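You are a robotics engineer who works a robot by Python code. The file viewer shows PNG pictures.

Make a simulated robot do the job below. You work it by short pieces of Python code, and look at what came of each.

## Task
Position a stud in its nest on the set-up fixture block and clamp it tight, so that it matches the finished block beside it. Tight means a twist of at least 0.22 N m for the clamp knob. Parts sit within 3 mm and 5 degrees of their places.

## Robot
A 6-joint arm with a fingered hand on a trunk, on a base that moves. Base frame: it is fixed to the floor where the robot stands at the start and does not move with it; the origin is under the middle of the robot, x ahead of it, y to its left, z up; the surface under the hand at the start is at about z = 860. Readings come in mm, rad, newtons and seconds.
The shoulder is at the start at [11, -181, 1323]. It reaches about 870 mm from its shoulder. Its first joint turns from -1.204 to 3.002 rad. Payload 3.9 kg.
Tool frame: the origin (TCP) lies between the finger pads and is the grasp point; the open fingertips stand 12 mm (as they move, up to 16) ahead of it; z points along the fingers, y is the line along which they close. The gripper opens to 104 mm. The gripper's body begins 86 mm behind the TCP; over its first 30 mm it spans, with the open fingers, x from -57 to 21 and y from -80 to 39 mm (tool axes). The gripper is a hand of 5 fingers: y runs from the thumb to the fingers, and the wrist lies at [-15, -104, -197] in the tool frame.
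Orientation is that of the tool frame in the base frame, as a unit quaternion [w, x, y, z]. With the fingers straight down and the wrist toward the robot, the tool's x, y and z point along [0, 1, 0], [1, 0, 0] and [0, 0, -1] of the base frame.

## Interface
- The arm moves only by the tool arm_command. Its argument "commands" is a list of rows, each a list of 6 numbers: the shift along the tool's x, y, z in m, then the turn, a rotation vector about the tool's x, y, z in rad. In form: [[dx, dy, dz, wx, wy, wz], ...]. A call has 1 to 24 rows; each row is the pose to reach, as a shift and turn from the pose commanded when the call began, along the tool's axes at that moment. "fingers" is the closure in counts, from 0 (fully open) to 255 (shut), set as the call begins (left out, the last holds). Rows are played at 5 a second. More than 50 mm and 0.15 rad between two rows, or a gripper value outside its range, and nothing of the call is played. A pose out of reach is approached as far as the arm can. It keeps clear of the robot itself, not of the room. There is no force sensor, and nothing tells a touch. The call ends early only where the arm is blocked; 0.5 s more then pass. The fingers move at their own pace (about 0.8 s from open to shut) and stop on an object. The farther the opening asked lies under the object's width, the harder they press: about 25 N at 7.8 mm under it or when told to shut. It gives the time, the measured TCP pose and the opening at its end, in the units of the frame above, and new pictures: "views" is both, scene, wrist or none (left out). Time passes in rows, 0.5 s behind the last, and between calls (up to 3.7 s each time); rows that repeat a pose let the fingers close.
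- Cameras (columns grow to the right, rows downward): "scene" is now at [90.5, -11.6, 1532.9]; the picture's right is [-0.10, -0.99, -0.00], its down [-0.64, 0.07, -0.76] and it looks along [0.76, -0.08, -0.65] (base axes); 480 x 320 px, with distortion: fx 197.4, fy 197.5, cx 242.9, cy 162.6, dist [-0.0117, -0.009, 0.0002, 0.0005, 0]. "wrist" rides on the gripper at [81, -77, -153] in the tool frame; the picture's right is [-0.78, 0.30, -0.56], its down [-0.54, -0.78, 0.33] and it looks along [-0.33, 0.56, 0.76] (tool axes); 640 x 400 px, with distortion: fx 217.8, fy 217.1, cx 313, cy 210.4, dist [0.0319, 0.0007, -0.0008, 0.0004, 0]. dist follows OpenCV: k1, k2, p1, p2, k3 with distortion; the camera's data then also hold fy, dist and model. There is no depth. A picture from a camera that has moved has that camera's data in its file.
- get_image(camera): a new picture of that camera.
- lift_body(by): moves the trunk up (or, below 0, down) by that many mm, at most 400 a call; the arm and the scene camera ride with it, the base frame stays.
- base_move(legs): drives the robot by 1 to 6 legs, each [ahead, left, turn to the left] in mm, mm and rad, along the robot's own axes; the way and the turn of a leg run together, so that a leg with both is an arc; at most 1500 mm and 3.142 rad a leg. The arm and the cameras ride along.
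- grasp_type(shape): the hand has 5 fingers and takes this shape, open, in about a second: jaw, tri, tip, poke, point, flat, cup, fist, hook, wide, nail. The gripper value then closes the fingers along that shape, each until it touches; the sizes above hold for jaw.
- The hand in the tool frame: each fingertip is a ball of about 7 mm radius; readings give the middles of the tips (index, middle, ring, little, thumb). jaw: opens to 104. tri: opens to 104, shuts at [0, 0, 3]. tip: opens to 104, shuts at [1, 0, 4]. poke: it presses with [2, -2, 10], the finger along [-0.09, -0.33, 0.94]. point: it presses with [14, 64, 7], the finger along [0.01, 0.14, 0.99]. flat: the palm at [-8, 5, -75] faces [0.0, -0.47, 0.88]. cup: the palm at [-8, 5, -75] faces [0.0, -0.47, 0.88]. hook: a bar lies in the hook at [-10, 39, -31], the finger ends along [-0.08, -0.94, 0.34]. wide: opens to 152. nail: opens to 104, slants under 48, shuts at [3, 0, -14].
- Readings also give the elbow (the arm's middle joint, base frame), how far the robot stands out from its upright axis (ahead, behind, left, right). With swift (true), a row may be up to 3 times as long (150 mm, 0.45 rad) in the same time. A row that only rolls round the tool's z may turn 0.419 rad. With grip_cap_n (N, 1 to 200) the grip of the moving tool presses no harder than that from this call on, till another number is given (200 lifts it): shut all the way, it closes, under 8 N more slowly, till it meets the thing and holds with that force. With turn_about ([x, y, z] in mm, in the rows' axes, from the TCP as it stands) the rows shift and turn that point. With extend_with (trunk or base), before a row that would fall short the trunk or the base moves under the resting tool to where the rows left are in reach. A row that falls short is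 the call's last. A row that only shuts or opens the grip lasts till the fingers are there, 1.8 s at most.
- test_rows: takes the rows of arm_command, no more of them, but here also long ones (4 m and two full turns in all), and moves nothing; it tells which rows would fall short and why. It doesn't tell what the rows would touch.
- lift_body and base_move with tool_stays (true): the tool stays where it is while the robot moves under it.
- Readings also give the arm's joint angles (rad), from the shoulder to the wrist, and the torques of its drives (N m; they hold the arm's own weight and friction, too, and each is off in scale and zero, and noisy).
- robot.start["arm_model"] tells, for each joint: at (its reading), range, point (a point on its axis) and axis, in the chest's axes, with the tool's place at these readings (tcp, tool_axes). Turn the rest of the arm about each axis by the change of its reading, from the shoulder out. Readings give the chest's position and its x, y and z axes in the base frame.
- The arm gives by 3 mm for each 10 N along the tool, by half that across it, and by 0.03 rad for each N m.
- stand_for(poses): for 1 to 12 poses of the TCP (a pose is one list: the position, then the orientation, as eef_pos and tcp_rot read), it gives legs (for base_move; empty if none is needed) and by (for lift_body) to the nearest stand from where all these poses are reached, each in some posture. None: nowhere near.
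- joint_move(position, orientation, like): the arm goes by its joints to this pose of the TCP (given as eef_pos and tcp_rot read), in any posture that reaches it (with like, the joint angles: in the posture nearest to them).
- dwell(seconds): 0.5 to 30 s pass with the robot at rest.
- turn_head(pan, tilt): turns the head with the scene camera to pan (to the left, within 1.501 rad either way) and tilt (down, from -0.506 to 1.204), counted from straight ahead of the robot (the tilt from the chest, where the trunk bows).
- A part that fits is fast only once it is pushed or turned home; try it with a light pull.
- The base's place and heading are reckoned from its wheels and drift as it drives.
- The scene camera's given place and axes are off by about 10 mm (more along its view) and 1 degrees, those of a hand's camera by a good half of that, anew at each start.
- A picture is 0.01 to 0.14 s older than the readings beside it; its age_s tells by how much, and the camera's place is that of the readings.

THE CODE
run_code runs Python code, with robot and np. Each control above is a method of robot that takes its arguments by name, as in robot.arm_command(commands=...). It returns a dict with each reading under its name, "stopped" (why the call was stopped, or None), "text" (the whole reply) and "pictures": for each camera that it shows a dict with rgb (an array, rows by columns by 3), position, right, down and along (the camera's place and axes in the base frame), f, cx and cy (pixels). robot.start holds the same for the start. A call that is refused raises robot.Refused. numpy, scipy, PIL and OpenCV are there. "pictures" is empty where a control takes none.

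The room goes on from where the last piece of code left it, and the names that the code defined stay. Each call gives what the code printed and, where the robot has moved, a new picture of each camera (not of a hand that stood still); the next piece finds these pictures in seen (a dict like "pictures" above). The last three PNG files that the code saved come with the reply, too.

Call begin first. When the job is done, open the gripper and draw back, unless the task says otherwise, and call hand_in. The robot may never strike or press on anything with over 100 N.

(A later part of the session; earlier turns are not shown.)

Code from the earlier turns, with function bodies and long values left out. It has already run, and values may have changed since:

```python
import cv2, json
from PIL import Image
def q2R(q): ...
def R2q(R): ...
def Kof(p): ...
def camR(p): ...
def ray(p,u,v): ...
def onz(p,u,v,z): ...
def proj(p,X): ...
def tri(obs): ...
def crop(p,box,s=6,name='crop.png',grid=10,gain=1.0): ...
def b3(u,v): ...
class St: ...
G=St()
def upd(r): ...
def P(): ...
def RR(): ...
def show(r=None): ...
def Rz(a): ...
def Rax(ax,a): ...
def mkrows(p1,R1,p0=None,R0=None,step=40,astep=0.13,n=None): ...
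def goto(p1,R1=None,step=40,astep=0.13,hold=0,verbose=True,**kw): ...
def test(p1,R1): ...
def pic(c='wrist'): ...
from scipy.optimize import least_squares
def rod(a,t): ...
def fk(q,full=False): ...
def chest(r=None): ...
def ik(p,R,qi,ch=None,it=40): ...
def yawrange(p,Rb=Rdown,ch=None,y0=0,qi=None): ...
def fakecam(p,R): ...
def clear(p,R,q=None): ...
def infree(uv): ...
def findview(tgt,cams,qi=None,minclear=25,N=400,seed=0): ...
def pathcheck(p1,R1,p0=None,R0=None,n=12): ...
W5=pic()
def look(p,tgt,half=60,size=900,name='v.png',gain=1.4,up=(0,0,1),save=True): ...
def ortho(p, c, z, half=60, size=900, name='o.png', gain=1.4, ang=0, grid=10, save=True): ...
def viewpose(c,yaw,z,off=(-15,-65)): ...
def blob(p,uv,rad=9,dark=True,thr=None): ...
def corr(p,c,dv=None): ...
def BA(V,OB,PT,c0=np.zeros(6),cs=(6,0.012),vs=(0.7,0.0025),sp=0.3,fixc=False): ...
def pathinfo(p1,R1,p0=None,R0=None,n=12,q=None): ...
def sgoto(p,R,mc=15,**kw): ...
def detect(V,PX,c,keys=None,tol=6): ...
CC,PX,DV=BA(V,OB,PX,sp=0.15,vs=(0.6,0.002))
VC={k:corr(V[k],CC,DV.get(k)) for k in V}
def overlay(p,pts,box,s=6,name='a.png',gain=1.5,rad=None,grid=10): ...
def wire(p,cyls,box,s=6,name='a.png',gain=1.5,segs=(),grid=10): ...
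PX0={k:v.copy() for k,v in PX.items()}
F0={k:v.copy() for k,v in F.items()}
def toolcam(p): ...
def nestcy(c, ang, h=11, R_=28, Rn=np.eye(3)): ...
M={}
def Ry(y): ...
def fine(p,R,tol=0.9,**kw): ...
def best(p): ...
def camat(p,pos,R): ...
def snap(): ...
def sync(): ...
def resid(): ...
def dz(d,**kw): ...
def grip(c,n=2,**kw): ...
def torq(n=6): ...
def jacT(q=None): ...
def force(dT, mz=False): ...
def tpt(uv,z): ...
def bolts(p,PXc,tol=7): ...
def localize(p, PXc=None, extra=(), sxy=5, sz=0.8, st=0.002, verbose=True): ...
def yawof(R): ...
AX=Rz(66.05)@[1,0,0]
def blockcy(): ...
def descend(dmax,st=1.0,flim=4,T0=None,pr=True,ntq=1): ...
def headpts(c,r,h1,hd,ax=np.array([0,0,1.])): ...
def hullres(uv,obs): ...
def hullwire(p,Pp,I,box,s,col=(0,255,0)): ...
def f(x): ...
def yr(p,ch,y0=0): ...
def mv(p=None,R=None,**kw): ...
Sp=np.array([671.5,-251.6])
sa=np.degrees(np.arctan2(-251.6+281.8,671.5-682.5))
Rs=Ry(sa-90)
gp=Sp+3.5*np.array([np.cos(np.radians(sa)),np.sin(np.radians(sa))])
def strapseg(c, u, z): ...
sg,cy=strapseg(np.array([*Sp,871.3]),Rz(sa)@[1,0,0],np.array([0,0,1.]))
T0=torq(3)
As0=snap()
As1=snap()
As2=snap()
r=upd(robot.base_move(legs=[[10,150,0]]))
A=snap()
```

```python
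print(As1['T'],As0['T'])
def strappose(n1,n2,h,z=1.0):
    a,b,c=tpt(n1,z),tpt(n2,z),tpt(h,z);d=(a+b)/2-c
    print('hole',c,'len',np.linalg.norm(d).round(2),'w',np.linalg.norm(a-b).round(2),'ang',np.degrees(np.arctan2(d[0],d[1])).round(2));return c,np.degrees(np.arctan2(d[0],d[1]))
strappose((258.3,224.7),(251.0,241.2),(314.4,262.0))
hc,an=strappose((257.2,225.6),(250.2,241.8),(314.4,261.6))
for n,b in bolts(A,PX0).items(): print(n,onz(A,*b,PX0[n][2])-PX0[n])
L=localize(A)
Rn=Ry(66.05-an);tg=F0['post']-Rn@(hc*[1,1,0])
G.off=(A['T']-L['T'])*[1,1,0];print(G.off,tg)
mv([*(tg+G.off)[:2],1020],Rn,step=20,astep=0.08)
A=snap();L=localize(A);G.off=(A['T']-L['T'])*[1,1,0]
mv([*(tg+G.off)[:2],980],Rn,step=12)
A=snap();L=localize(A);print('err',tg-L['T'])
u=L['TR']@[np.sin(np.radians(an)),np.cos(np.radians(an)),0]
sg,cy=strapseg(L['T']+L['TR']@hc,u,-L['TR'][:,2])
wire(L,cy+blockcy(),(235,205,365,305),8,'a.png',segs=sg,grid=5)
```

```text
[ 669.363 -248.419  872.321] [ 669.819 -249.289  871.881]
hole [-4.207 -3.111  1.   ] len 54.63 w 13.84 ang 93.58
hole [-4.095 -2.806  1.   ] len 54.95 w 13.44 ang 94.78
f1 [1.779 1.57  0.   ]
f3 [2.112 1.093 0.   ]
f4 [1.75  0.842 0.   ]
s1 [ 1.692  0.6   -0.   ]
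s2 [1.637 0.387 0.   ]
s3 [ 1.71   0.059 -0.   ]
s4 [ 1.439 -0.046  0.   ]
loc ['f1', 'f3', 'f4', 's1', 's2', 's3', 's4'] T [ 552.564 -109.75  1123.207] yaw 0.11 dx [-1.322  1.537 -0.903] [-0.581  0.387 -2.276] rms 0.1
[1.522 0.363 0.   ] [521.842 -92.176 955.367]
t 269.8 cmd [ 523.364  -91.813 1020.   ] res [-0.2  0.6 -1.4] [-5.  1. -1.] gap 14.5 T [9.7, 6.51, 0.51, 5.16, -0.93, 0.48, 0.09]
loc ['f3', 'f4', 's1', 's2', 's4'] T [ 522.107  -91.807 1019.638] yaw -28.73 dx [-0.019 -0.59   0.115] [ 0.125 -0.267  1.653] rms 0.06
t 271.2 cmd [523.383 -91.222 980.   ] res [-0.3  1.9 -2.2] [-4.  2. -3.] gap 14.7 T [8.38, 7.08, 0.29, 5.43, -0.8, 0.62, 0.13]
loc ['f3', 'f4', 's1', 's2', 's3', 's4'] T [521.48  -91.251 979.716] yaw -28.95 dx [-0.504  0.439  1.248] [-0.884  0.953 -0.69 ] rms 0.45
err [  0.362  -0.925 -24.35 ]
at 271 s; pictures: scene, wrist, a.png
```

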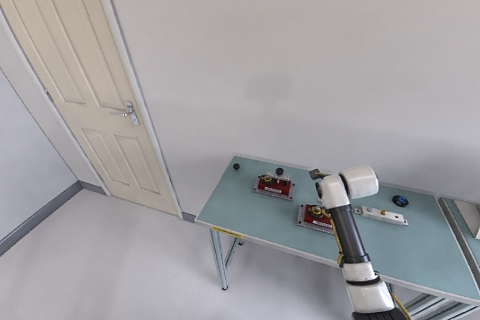

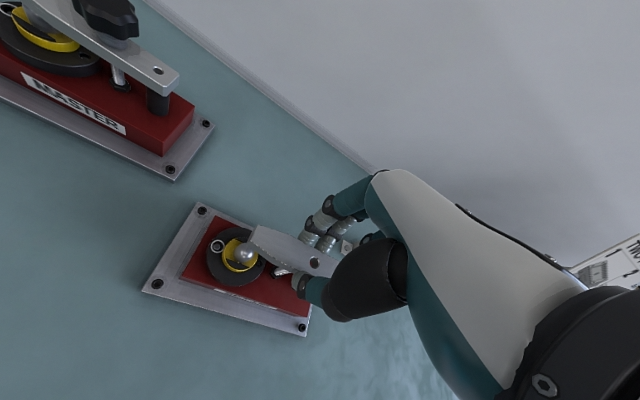

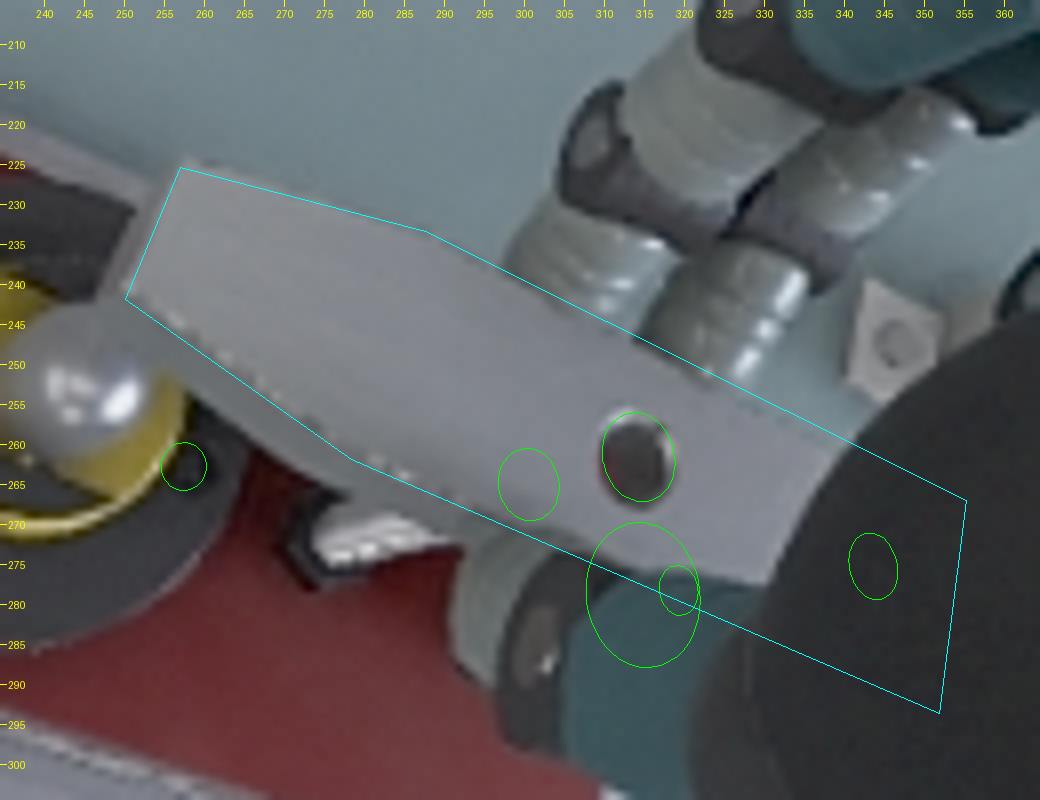

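```python
PXs={k:v for k,v in PX0.items() if k!='s3'}
L=localize(A,PXs);e=(tg-L['T'])*[1,1,0]
mv(G.cp+e+[0,0,-9],step=5)
for i in range(2):
    A=snap();L=localize(A,PXs);e=(tg-L['T'])*[1,1,0];dy=66.05-an-yawof(L['TR']);print('err',e,dy)
    if np.linalg.norm(e)<0.3:break
    mv(G.cp+e,Rz(dy)@G.cR)
A=snap();L=localize(A,PXs);print('err',tg-L['T'])
T0=torq(3)
descend(12,1.0,3.5,T0)
A=snap();L=localize(A,PXs)
u=L['TR']@[np.sin(np.radians(an)),np.cos(np.radians(an)),0]
sg,cy=strapseg(L['T']+L['TR']@hc,u,-L['TR'][:,2])
wire(L,cy+blockcy(),(235,205,365,305),8,'a.png',segs=sg,grid=5)
```

```text
loc ['f3', 'f4', 's1', 's2', 's4'] T [521.485 -91.273 979.342] yaw -28.98 dx [-0.499  0.417  0.874] [-0.239  0.667 -1.13 ] rms 0.15
t 272.0 cmd [523.739 -92.125 971.   ] res [-0.8  0.1  0.6] [-5.  1. -3.] gap 14.7 T [8.76, 6.49, 0.37, 4.83, -0.98, 0.57, 0.04]
loc ['f3', 'f4', 's1', 's2', 's4'] T [522.081 -92.353 971.294] yaw -28.95 dx [0.249 0.242 0.193] [-0.122  0.59  -0.808] rms 0.09
err [-0.239  0.177 -0.   ] 0.22115644315639216
loc ['f3', 'f4', 's1', 's2', 's4'] T [522.078 -92.355 971.267] yaw -28.95 dx [0.247 0.24  0.165] [-0.166  0.613 -0.783] rms 0.09
err [ -0.236   0.179 -15.9  ]
970.0 [-1.   1.2 -0.2] [-0.3  0.1  0.3] 14.7
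969.0 [-0.8  0.8  0. ] [-0.3  0.4  0.2] 14.7
968.0 [ 0.8  0.  -1. ] [0.3 0.1 0.1] 14.7
967.0 [ 0.3 -0.1  0.1] [-0.3  0.3  0.3] 14.7
966.0 [ 1.1  0.1 -1. ] [ 0.1 -0.4 -0. ] 14.7
965.0 [-0.4  0.7 -0.9] [-0.2 -0.1  0.4] 14.7
964.0 [-0.1  0.3 -0.7] [-0.3  0.2  0.4] 14.7
963.0 [ 0.2  1.  -1.4] [ 0.5 -0.4 -0.8] 14.7
962.0 [ 0.2  1.1 -0.5] [ 0.3 -0.  -0.5] 14.7
961.0 [ 0.3  0.7 -0.8] [-0.  -0.1 -0.2] 14.7
960.0 [ 0.1 -0.1 -1.6] [ 0.   0.1 -0. ] 14.7
959.0 [ 0.4 -0.3 -1.1] [-0.8  1.   0.2] 13.6
loc ['f3', 'f4', 's1', 's2', 's4'] T [523.015 -92.295 958.591] yaw -28.95 dx [0.232 0.657 0.31 ] [-0.345  0.92  -1.567] rms 0.1
at 283 s; pictures: scene, wrist, a.png
```

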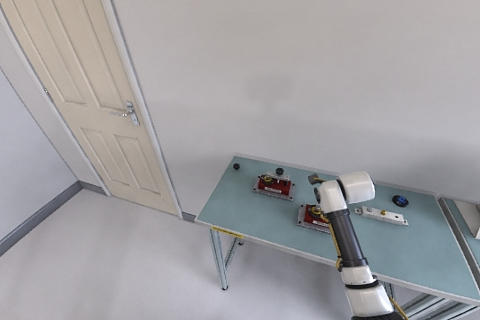

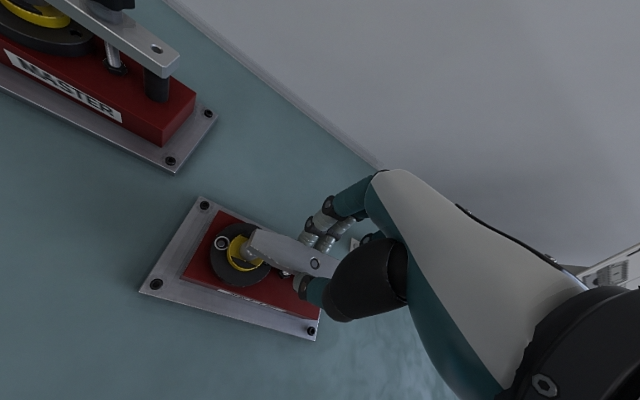

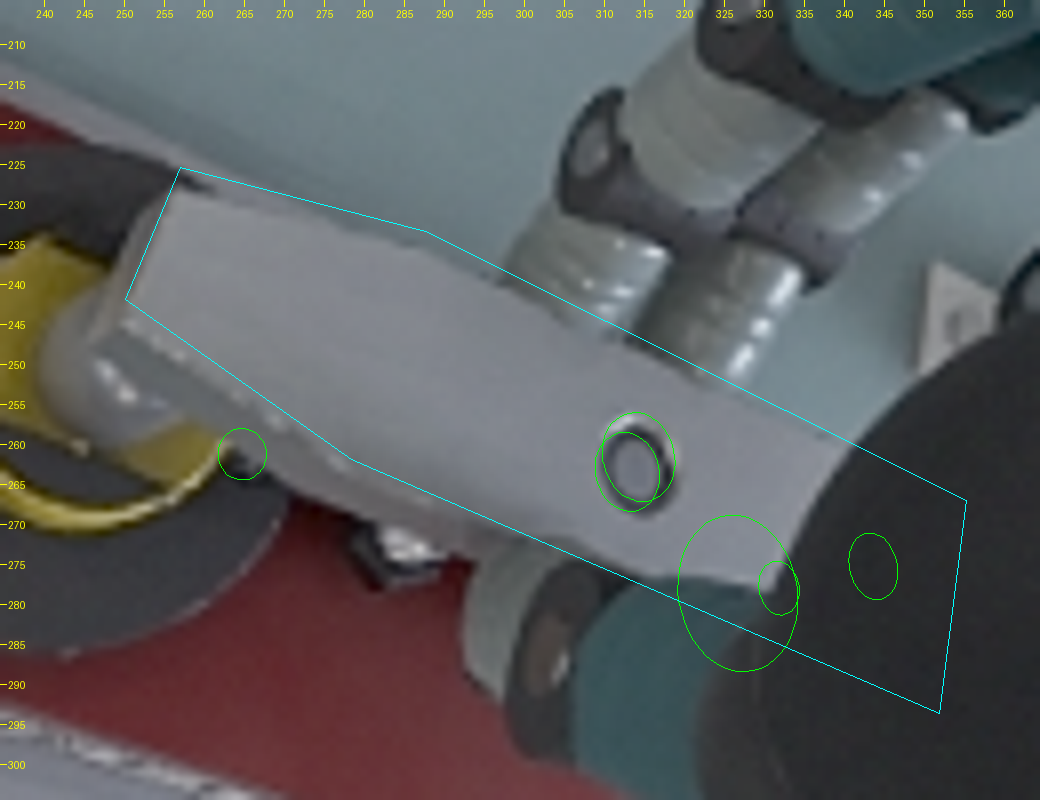

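```python
crop(A,(240,218,330,278),12,'a.png',gain=1.2,grid=5)
g=A['rgb'][218:278,240:330].astype(float);g=np.clip((g-55)*3.2,0,255).astype(np.uint8)
Image.fromarray(g).resize((1080,720),Image.BICUBIC).save('b.png');print(G.last['fingertips'])
```

```text
[[9.0, 12.3, 4.7], [-7.9, 14.0, 4.4], [-24.7, -4.1, -65.2], [-37.4, -5.7, -70.4], [-0.2, -21.3, 4.1]]
at 283 s; pictures: a.png, b.png
```

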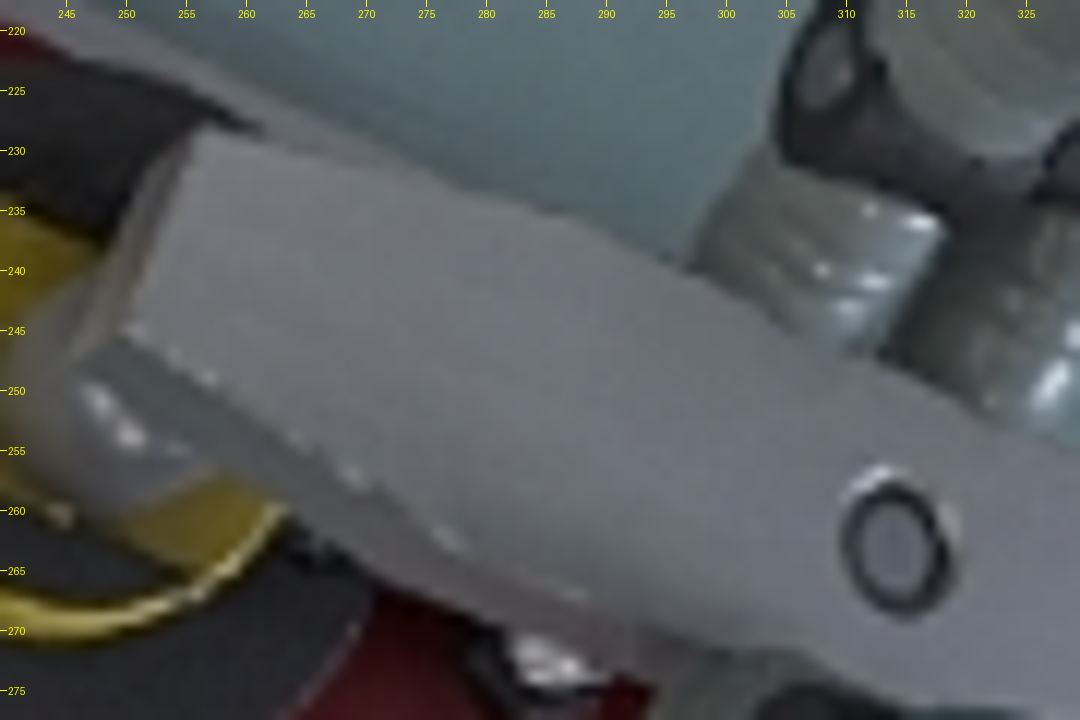

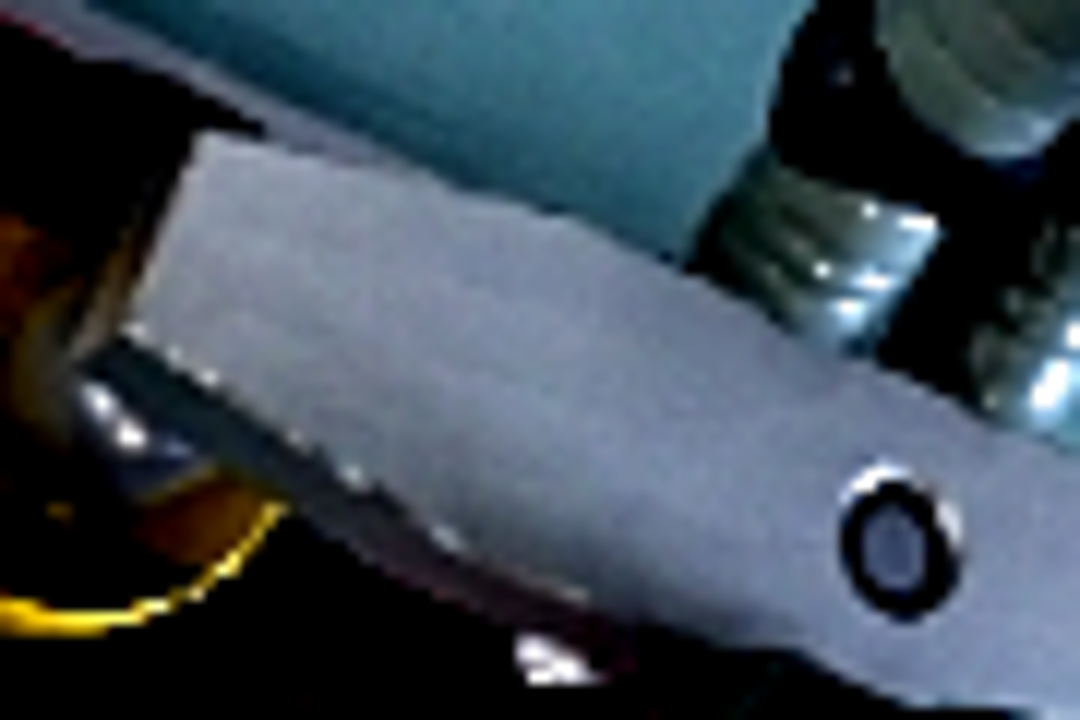

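```python
hc2,an2=strappose((256.3,228.0),(249.8,245.0),(314.4,262.6))
dy=66.05-an2-yawof(L['TR']);print(dy)
def turnabout(dy,ct):
    # turn by dy deg about the vertical through the tool point ct
    c=G.cp+G.cR@ct;Rn=Rz(dy)@G.cR;return c-Rn@ct,Rn
p,R=turnabout(dy*0.85,hc2*[1,1,0]);mv(p,R)
descend(18,1.0,4,T0)
A=snap();L=localize(A,PXs)
u=L['TR']@[np.sin(np.radians(an2)),np.cos(np.radians(an2)),0]
sg,cy=strapseg(L['T']+L['TR']@hc2,u,-L['TR'][:,2])
wire(L,cy+blockcy(),(235,205,365,305),8,'a.png',segs=sg,grid=5)
```

```text
hole [-4.375 -3.568  1.   ] len 54.84 w 13.66 ang 96.19
-1.1898678938877119
t 283.2 cmd [523.776 -92.218 959.   ] res [-0.1 -0.4 -1.1] [1. 5. 5.] gap 13.1 T [9.38, 6.44, 0.51, 4.68, -1.03, 0.48, 0.14]
958.0 [-0.4  0.5 -1.4] [ 0.2 -0.1 -0.1] 13.1
957.0 [ 0.  -0.4 -0.5] [-0.2  0.3  0.3] 13.1
956.0 [-0.9  0.4  0. ] [ 0.  0. -0.] 12.5
955.0 [-0.7  0.3 -1.9] [ 0.4 -0.2 -0.1] 12.5
954.0 [ 0.   1.8 -1. ] [ 1.  -0.1  0. ] 12.5
953.0 [ 0.   0.8 -0.5] [ 1.  -0.1  0.2] 12.5
952.0 [0.6 0.3 0.6] [1.3 1.1 1.1] 12.9
951.0 [0.8 0.3 1.2] [1.1 0.9 1.6] 12.8
950.0 [ 0.9 -0.1  1.4] [1.2 0.1 2. ] 13.4
949.0 [ 1.  -0.3  2.1] [0.7 1.2 3.7] 13.5
948.0 [0.1 0.1 1.3] [2.7 0.5 4.4] 13.4
loc ['f3', 'f4', 's1', 's2', 's4'] T [522.766 -92.282 951.385] yaw -30.04 dx [ 0.397 -0.275  1.12 ] [-0.436  1.498 -3.299] rms 0.21
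at 292 s; pictures: scene, wrist, a.png
```

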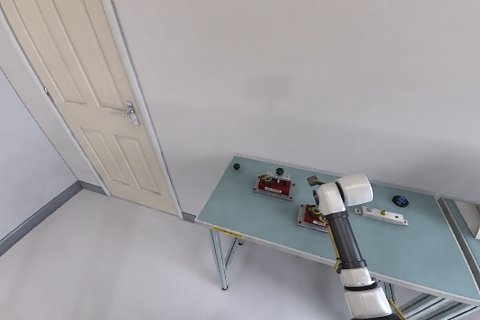

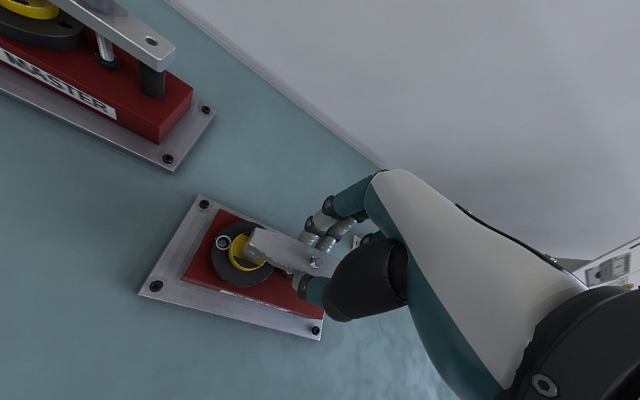

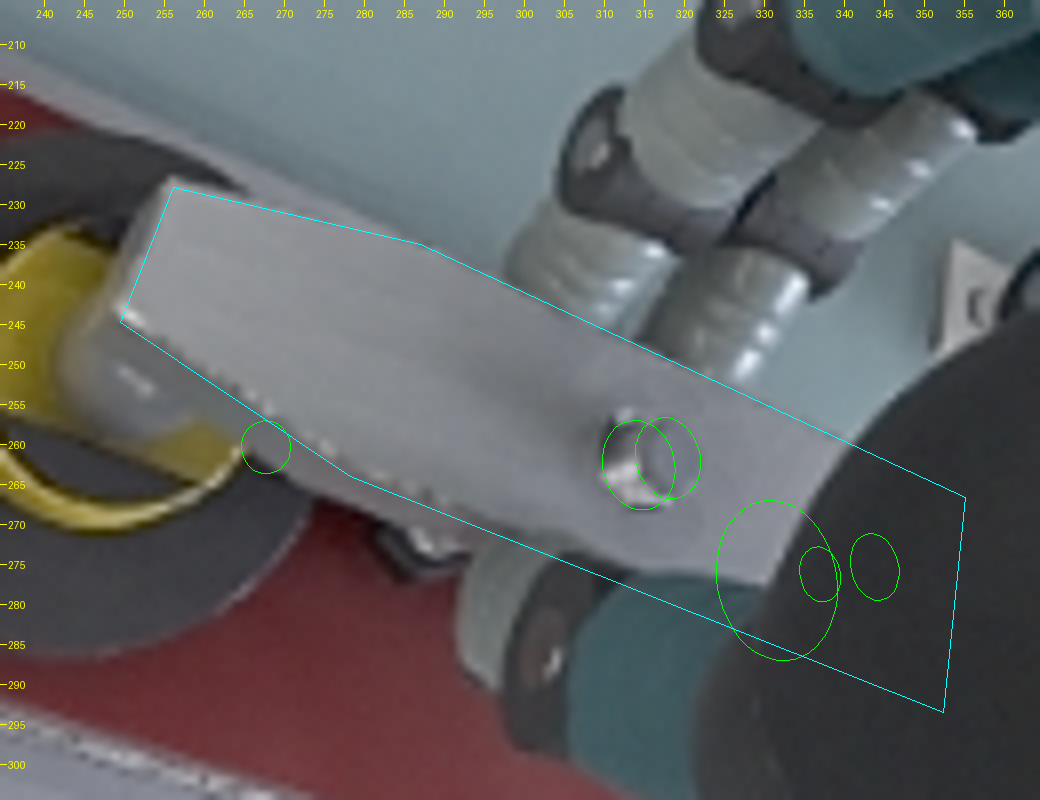

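```python
hc3,an3=strappose((255.8,226.6),(249.6,243.5),(314.3,262.0))
print(yawof(L['TR'])+an3, yawof(A['TR'])+an3, 'hole',L['T']+L['TR']@hc3-F0['post'])
crop(A,(240,218,330,278),12,'a.png',gain=1.2,grid=5)
dz(3);p,R=turnabout(1.4,hc3*[1,1,0]);mv(p,R,hold=2);print(force(torq(3)-T0))
descend(9,1.0,4,T0)
A=snap();L=localize(A,PXs)
crop(A,(240,218,330,278),12,'b.png',gain=1.2,grid=5)
```

```text
hole [-4.118 -3.155  1.   ] len 55.25 w 13.56 ang 95.72
65.67220488803615 65.86097616607258 hole [ 0.563  0.147 -4.988]
t 292.3 cmd [523.776 -92.218 951.   ] res [ 0.3  0.1 -1.4] [ 0. -0. -4.] gap 13.2 T [7.35, 6.36, 0.19, 4.48, -1.03, -0.03, -0.01]
t 293.0 cmd [523.725 -92.101 951.   ] res [ 0.3  1.4 -1. ] [ 1.  3. -3.] gap 13.2 T [8.28, 7.29, 0.42, 5.59, -1.01, 0.52, 0.14]
[ 0.101  0.4   -0.392]
950.0 [ 0.5  1.4 -0.5] [ 0.  -0.1 -0.2] 13.2
949.0 [0.6 1.  0.1] [ 0.  -0.1  0.6] 13.2
948.0 [0.6 0.9 0.8] [ 0.7 -0.4  1.9] 13.2
947.0 [0.6 0.9 1.6] [ 0.  -0.1  3.6] 13.3
946.0 [0.6 0.9 2.7] [ 1.1 -0.6  2.2] 13.3
945.0 [ 1.  -0.2  3.1] [-0.4  0.   5. ] 12.9
loc ['f3', 'f4', 's1', 's2', 's4'] T [522.6   -92.304 948.682] yaw -28.51 dx [-0.049  0.463  0.571] [-0.283  1.012 -1.983] rms 0.12
at 298 s; pictures: scene, wrist, a.png, b.png
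```

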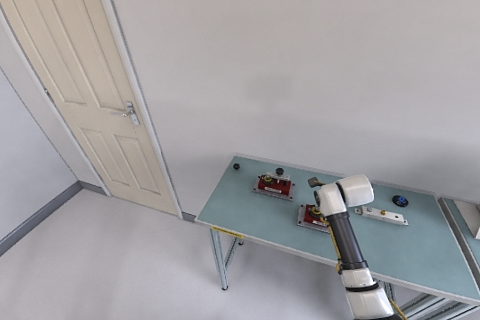

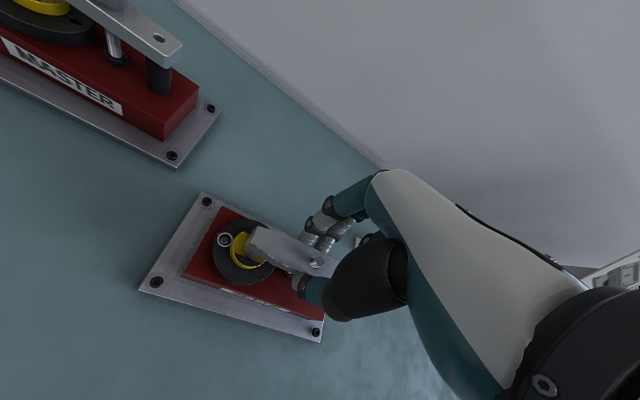

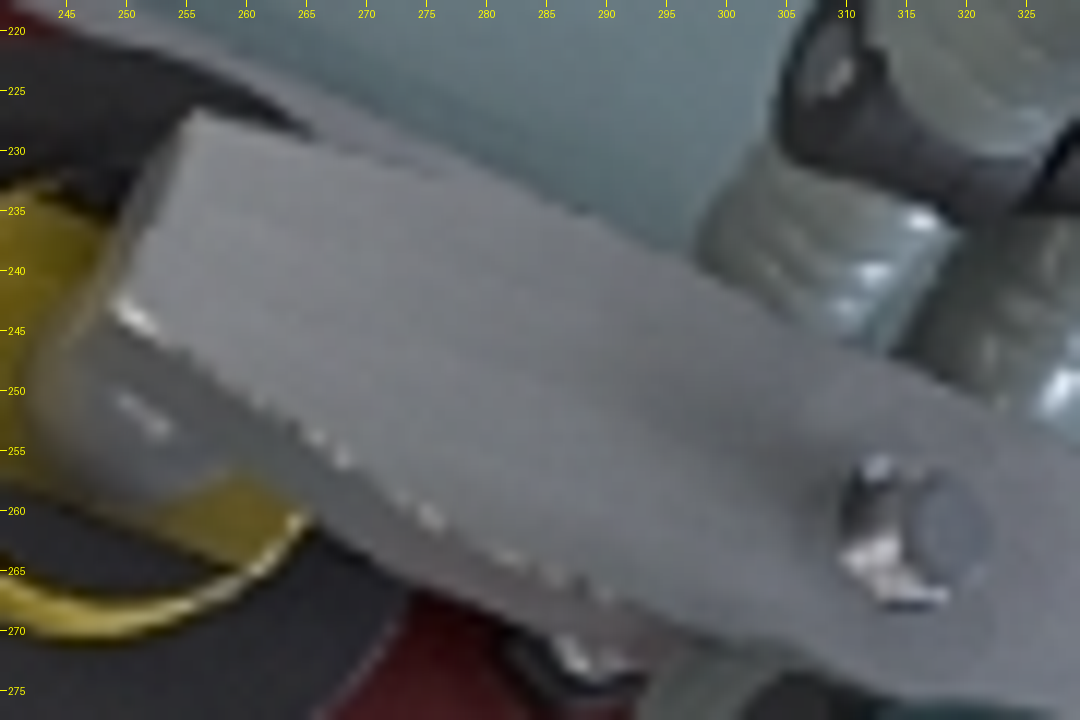

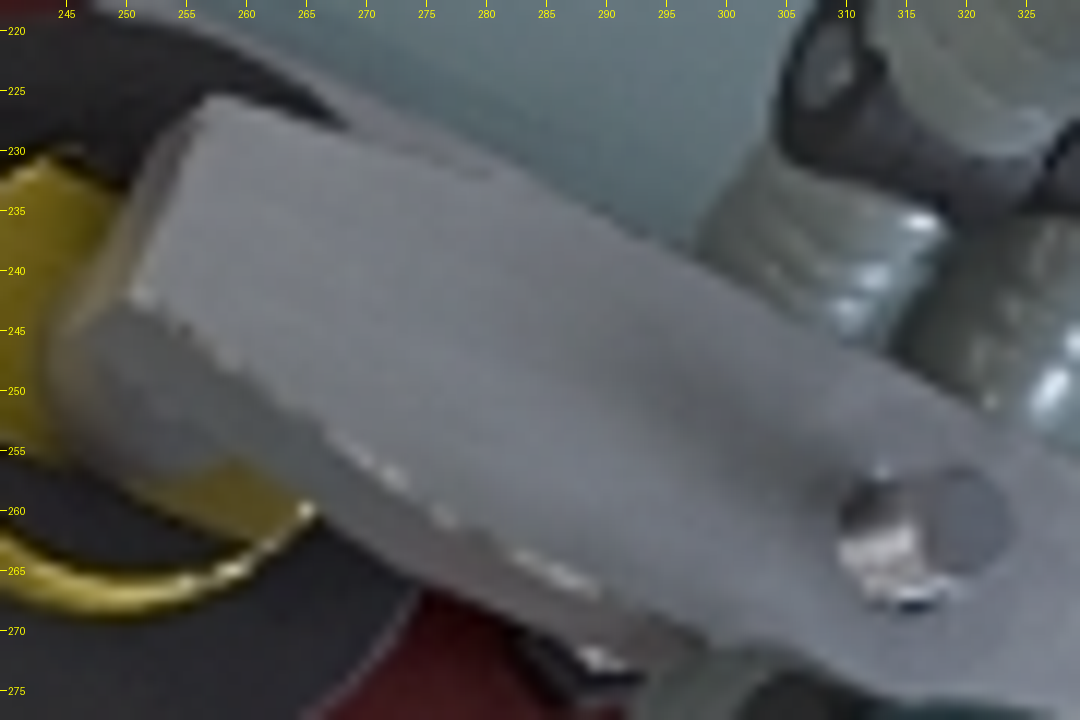

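```python
dz(3)
grip(150,n=4)
dz(25,step=8);dz(25,step=12)
A=snap();L=localize(A,PXs);La=L
p,R=viewpose(F0['post'][:2]+G.off[:2],-24,995,(0,-45));mv(p,R,step=20)
A=snap();Lb=localize(A)
sg,cy=strapseg(np.array([*F0['post'][:2],946.5]),AX,np.array([0,0,1.]))
for LL,nm in [(La,'a.png'),(Lb,'b.png')]:
    c=proj(LL,[*F0['post'][:2],946])[0];wire(LL,cy+[(F0['post'],4),(F0['heelpin'],3)],(c[0]-75,c[1]-55,c[0]+55,c[1]+45),8,nm,segs=sg,grid=5)
```

```text
t 298.7 cmd [523.725 -92.101 948.   ] res [ 1.  -0.3  0.4] [-0.  0. -4.] gap 12.8 T [6.99, 6.82, 0.11, 4.7, -0.76, 0.19, 0.05]
grip 42.6 [8.2, 29.5, 4.8] [-8.4, 29.4, 3.9] [-0.1, -30.5, 2.4] res [-0.   0.1 -0.3] [-1.  2. -4.] T [8.59, 6.83, 0.14, 4.85, -0.87, 0.54, 0.11]
t 302.2 cmd [523.725 -92.101 973.   ] res [-0.6  0.8  1.4] [ 1.  3. -4.] gap 42.6 T [8.07, 6.43, 0.19, 5.31, -0.91, 0.49, 0.15]
t 303.2 cmd [523.725 -92.101 998.   ] res [-0.2 -1.1 -0.5] [-1.  2. -4.] gap 42.6 T [8.87, 6.99, -0.05, 5.43, -0.69, 0.5, 0.14]
loc ['f3', 'f4', 's1', 's2', 's4'] T [522.009 -93.183 997.985] yaw -28.54 dx [0.854 0.633 0.675] [-0.054  0.38  -0.823] rms 0.1
t 304.9 cmd [ 500.65  -134.574  995.   ] res [ 1.   0.2 -1.7] [-2.  3. -1.] gap 42.6 T [7.91, 9.43, 0.52, 4.66, -0.93, 0.5, 0.1]
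loc ['f3', 'f4', 's1', 's2', 's3', 's4'] T [ 500.339 -135.817  994.617] yaw -24.23 dx [ 0.537 -0.356  0.493] [ 0.109  0.32  -2.043] rms 0.63
at 305 s; pictures: scene, wrist, a.png, b.png
```

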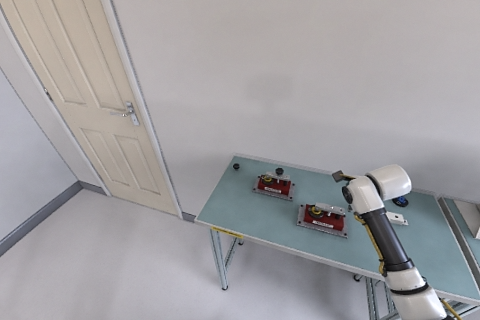

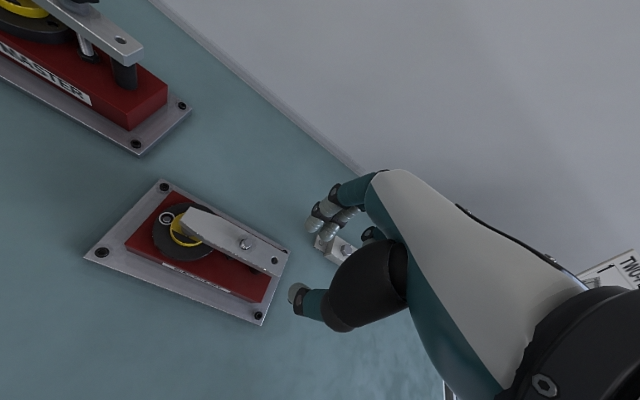

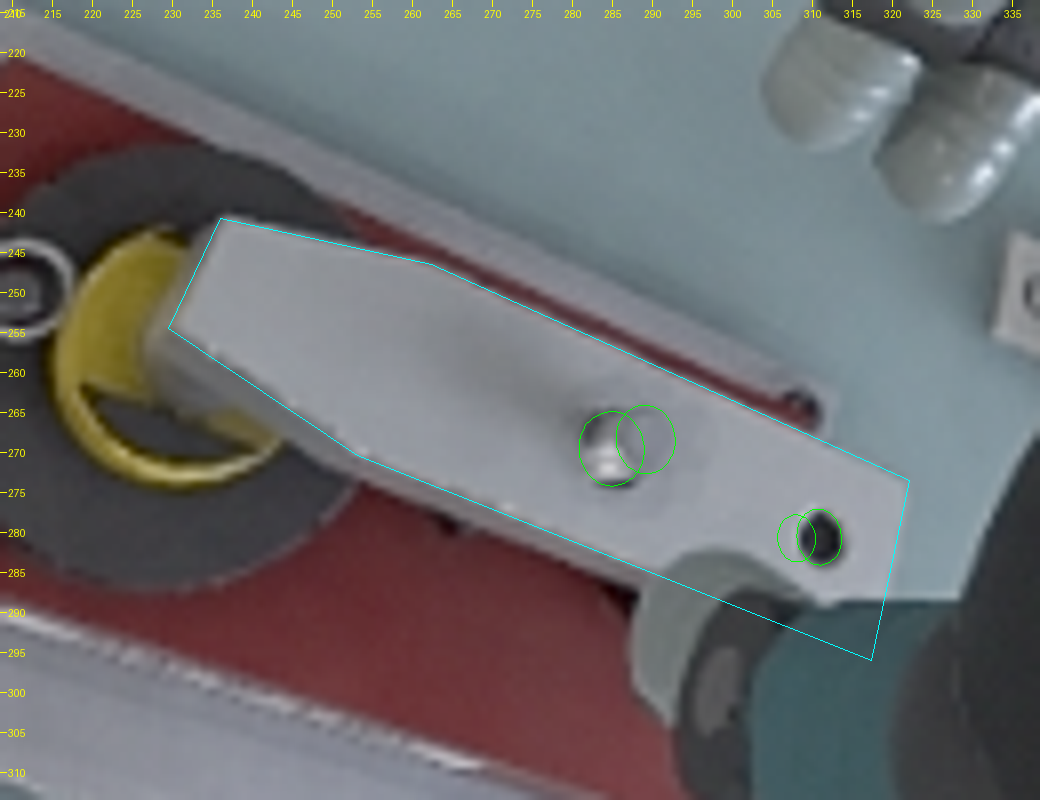

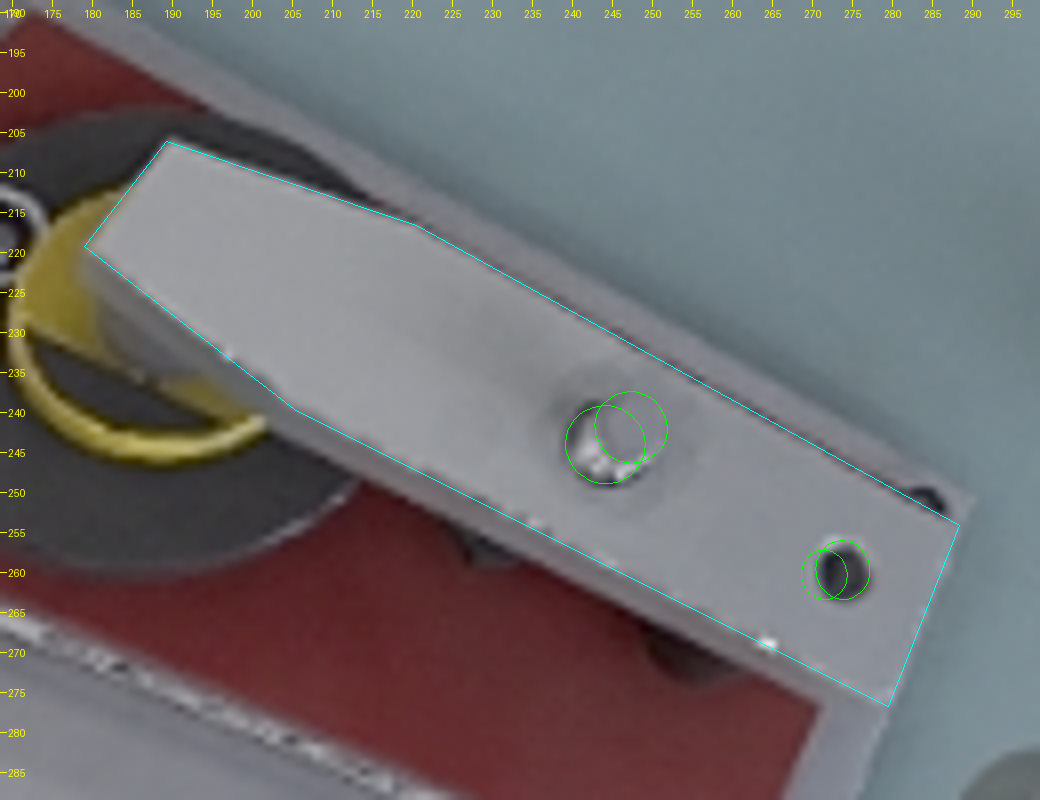

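```python
M['knob'],e=tri([(corr(W5,CC),214,316),(VC['w3'],258,228.5)]);print(M['knob'],e)
mv([520,-110,1130],Ry(-10),step=35)
r=upd(robot.base_move(legs=[[225,250,0]]));print(r['text']);sync()
A=snap()
```

```text
[699.98   52.03  978.597] [[-0.5, -1.9], [0.9, 1.2]]
t 307.1 cmd [ 520. -110. 1130.] res [ 1.1  2.1 -1.4] [ 1. -2. -2.] gap 42.5 T [8.98, 8.92, 0.6, 4.24, -0.65, 0.45, 0.09]
clock: 309.8
eef_pos: [744.2, 144.9, 1129.0]
tcp_rot: [0.0, 0.767, 0.641, 0.001]
finger_gap: 42.5
shape: tri
fingertips: [[8.2, 29.5, 4.8], [-8.4, 29.4, 3.9], [-24.2, -7.2, -54.5], [-36.2, -7.7, -62.0], [-0.1, -30.5, 2.4]]
joint angles: [0.532, 0.62, 0.0, 1.958, 0.515, -1.798, 0.351]
joint torques: [8.92, 9.52, 0.57, 3.22, -0.6, 0.56, 0.11]
elbow: [413.3, 160.3, 1105.7]
trunk travel left (down, up): [-427.0, 30.0]
robot x, y, heading: [234.1, 530.7, 0.013]
stands out: [565.0, 324.0, 289.0, 457.0]
chest position: [210.4, 526.0, 1323.5]
chest axes: [[0.9999, 0.0107, -0.0045], [-0.0107, 0.9999, 0.0025], [0.0046, -0.0025, 1.0]]
head pan, tilt: [-0.101, 0.696]
at 310 s; pictures: scene, wrist
```

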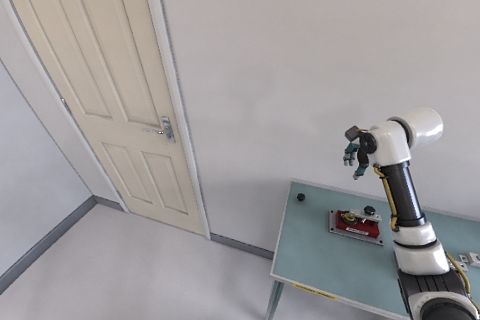

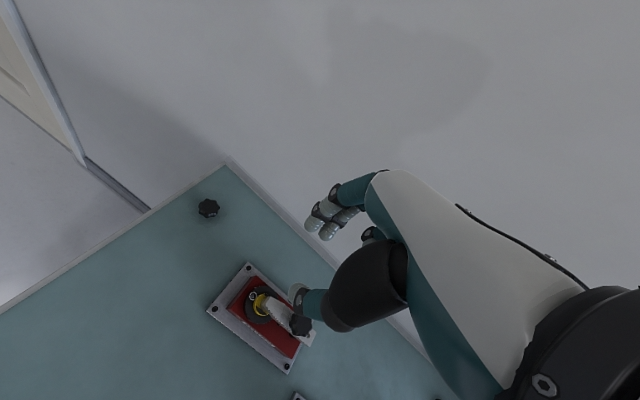

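```python
print(onz(A,208.5,207.5,889))
r=upd(robot.lift_body(by=-60));sync()
Kc=onz(A,208.5,207.5,889)[:2]
p,R=viewpose(Kc,-10,1050,(-25,-35));print(pathinfo(p,R),pathinfo(p-[0,0,110],R))
mv(p,R,step=35,fingers=110)
mv(p-[0,0,110],R,step=25);K={'a':snap()}
p,R=viewpose(Kc,-10,930,(-45,10));print(pathinfo(p,R));mv(p,R,step=25);K['b']=snap()
p,R=viewpose(Kc,20,935,(-5,-5));print(pathinfo(p,R));mv(p,R,step=25);K['c']=snap()
for k,nm in zip('abc',['a.png','b.png','c.png']):
    c=proj(K[k],[*Kc,880])[0];crop(K[k],(c[0]-35,c[1]-35,c[0]+35,c[1]+35),12,nm,gain=2.0,grid=5)
```

```text
[852.805 222.551 889.   ]
(np.float64(57.03672318936856), np.float64(0.20129427819376522), array([ 0.744,  0.282,  0.   ,  1.643,  0.171, -1.726,  0.15 ])) (np.float64(13.974143401284636), np.float64(0.23121743441994602), array([ 0.557,  0.263,  0.   ,  1.558,  0.15 , -1.456,  0.157]))
t 312.4 cmd [ 822.107  192.424 1050.   ] res [-0.1  1.7  0.4] [6. 2. 5.] gap 58.6 T [11.99, 4.51, 0.23, 4.83, -0.63, 0.51, 0.12]
t 313.9 cmd [822.107 192.424 940.   ] res [ 2.1  1.9 -1.1] [6. 2. 5.] gap 58.6 T [10.4, 5.26, 0.59, 5.34, -0.7, 0.64, 0.15]
(np.float64(21.0), np.float64(0.5203813959702437), array([ 0.505,  0.14 ,  0.   ,  1.641,  0.026, -1.487,  0.167]))
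t 315.1 cmd [810.225 240.213 930.   ] res [ 0.9  0.9 -1.5] [6. 2. 3.] gap 58.6 T [10.87, 3.96, -0.12, 5.29, -0.58, 0.5, 0.07]
(np.float64(19.865605285501374), np.float64(0.5300612091661001), array([ 0.679,  0.308,  0.   ,  1.382,  0.513, -1.444, -0.359]))
t 316.7 cmd [849.817 216.142 935.   ] res [ 0.6  0.4 -0.8] [ 3. -2.  4.] gap 58.6 T [12.46, 5.91, -0.21, 5.12, -0.34, 0.47, 0.12]
at 317 s; pictures: scene, wrist, a.png, b.png, c.png
```

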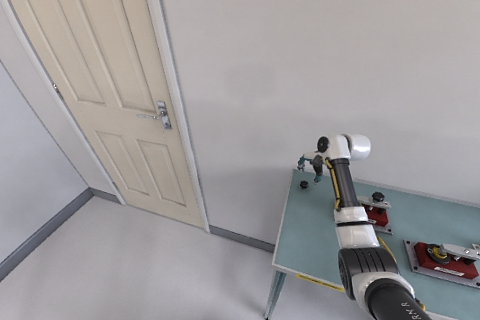

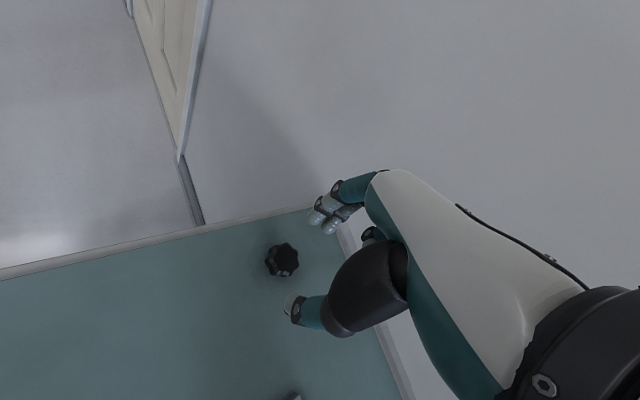

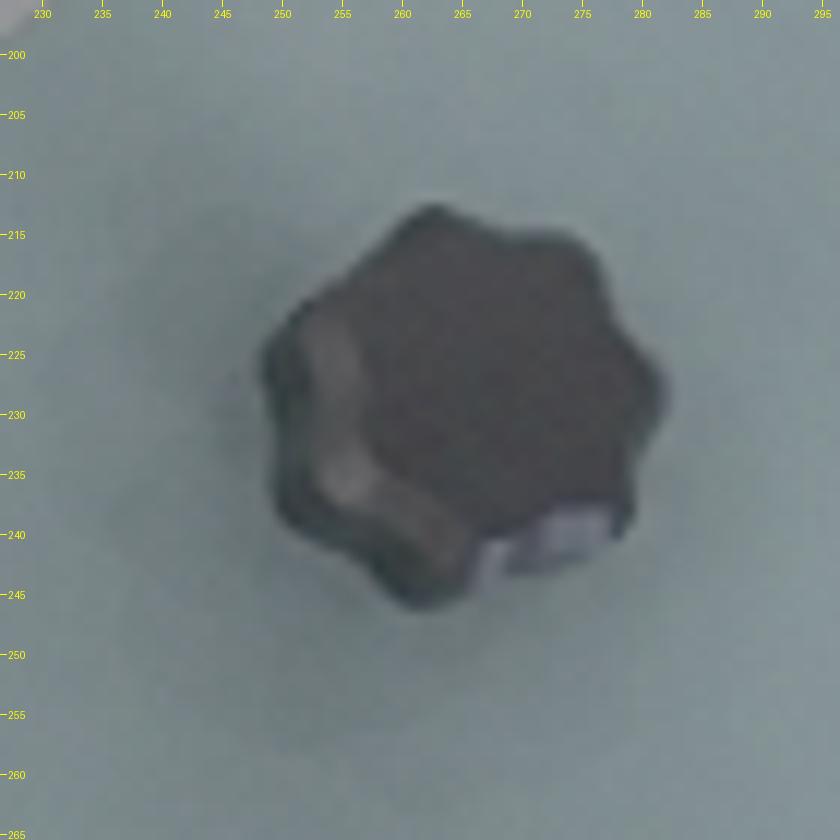

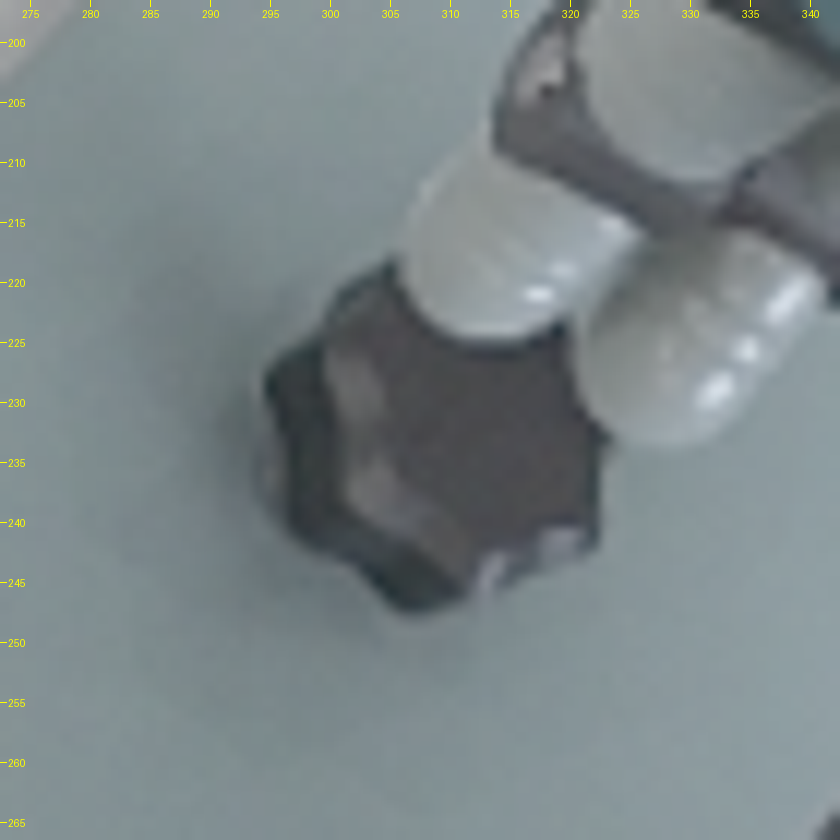

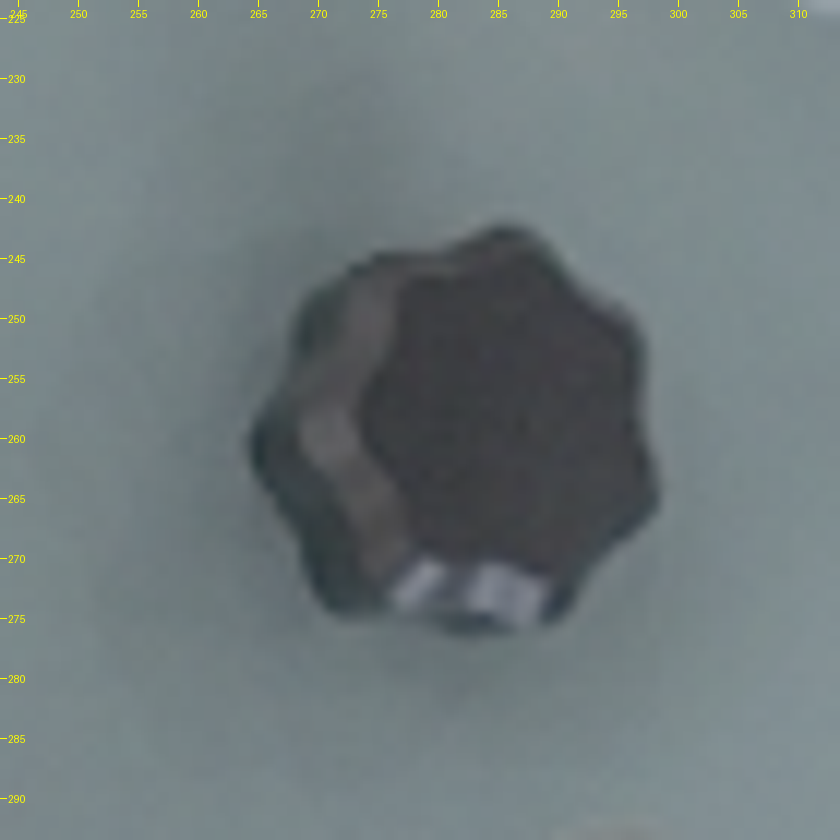

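```python
def contour(p,c,rad=26,thr=None,up=4):
    x0,y0=int(c[0]-rad),int(c[1]-rad);g=p['rgb'][y0:y0+2*rad,x0:x0+2*rad].astype(np.float32)[...,1]
    g=cv2.resize(g,None,fx=up,fy=up,interpolation=cv2.INTER_CUBIC)
    if thr is None: thr=(np.percentile(g,10)+np.percentile(g,65))/2
    m=(g<thr).astype(np.uint8);m=cv2.morphologyEx(m,cv2.MORPH_CLOSE,np.ones((15,15),np.uint8))
    cs,_=cv2.findContours(m,cv2.RETR_EXTERNAL,cv2.CHAIN_APPROX_NONE);cc=max(cs,key=cv2.contourArea)[:,0]
    return (cc[::4]+.5)/up-.5+[x0,y0]
def rays(p,uv):
    n=cv2.undistortPointsIter(np.array(uv,float)[:,None],Kof(p),np.array(p['dist']),None,None,(3,50,1e-9))[:,0]
    return np.c_[n,np.ones(len(n))]@camR(p).T
def knobd(o,D,c,ph,kp,sg=1):
    r0,a,hh,ch,cs=kp   # mean radius, lobe, head height, chamfer height, chamfer inset ; c: top centre
    hs=np.r_[np.linspace(0,ch,4),np.linspace(ch,hh,8)[1:]];ins=np.interp(hs,[0,ch,hh],[cs,0,0])
    t=(c[2]-sg*hs[None]-o[2])/D[:,2:3];Xx=o[0]+t*D[:,0:1]-c[0];Yy=o[1]+t*D[:,1:2]-c[1]
    return (np.hypot(Xx,Yy)-(r0-ins[None]+a*np.cos(7*(np.arctan2(Yy,Xx)-ph)))).min(1)
KO={k:contour(K[k],proj(K[k],[*Kc,882])[0]) for k in 'abc'}
b=KO['b'];KO['b']=b[((b[:,1]>236)&(b[:,0]>298))|((b[:,0]<304)&(b[:,1]<229))]
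KD={k:rays(K[k],KO[k]) for k in KO}
bestf=None
for ph in np.radians([0,13,26,39]):
    def f(x): return np.concatenate([knobd(K[k]['position']+x[9+3*i:12+3*i],KD[k],x[:3],x[3],x[4:9])/0.6 for i,k in enumerate('abc')]+[x[9:]/0.4,[(x[2]-889)/1.5,(x[6]-16)/1.5,(x[7]-3)/.5,(x[8]-3)/.5]])
    s=least_squares(f,np.r_[Kc,889,ph,15,1,16,3,3,np.zeros(9)],loss='soft_l1')
    if bestf is None or s.cost<bestf.cost:bestf=s
print(bestf.cost,len(bestf.fun),bestf.x,np.degrees(bestf.x[3]))
kx=bestf.x;kp=kx[4:9]
def knobseg(c,ph,kp=None,H=29,Rn=np.eye(3)):
    r0,a,hh,ch,cs=kp;t=np.linspace(0,2*np.pi,113);out=[]
    for h,ins in [(0,cs),(ch,0),(hh,0)]:
        r=r0-ins+a*np.cos(7*(t-ph));out.append(np.array(c)+np.c_[r*np.cos(t),r*np.sin(t),-h+0*t]@Rn.T)
    out.append(np.array(c)+np.c_[8.5*np.cos(t),8.5*np.sin(t),-H+0*t]@Rn.T);return out
c=proj(K['c'],[*Kc,880])[0];wire(K['c'],[],(c[0]-35,c[1]-35,c[0]+35,c[1]+35),12,'a.png',gain=2,segs=knobseg(kx[:3],kx[3],kp))
c=proj(K['b'],[*Kc,880])[0];wire(K['b'],[],(c[0]-35,c[1]-35,c[0]+35,c[1]+35),12,'b.png',gain=2,segs=knobseg(kx[:3],kx[3],kp))
crop(W5,(155,280,235,355),12,'c.png',gain=1.8,grid=5)
```

```text
35.13623508122544 257 [854.806 220.94  888.312   0.176  15.738  -0.999  15.249   3.151   3.     -0.9     0.447  -0.318   0.581  -0.271   0.433   0.036  -0.075  -0.   ] 10.0715597306138
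at 317 s; pictures: a.png, b.png, c.png
```

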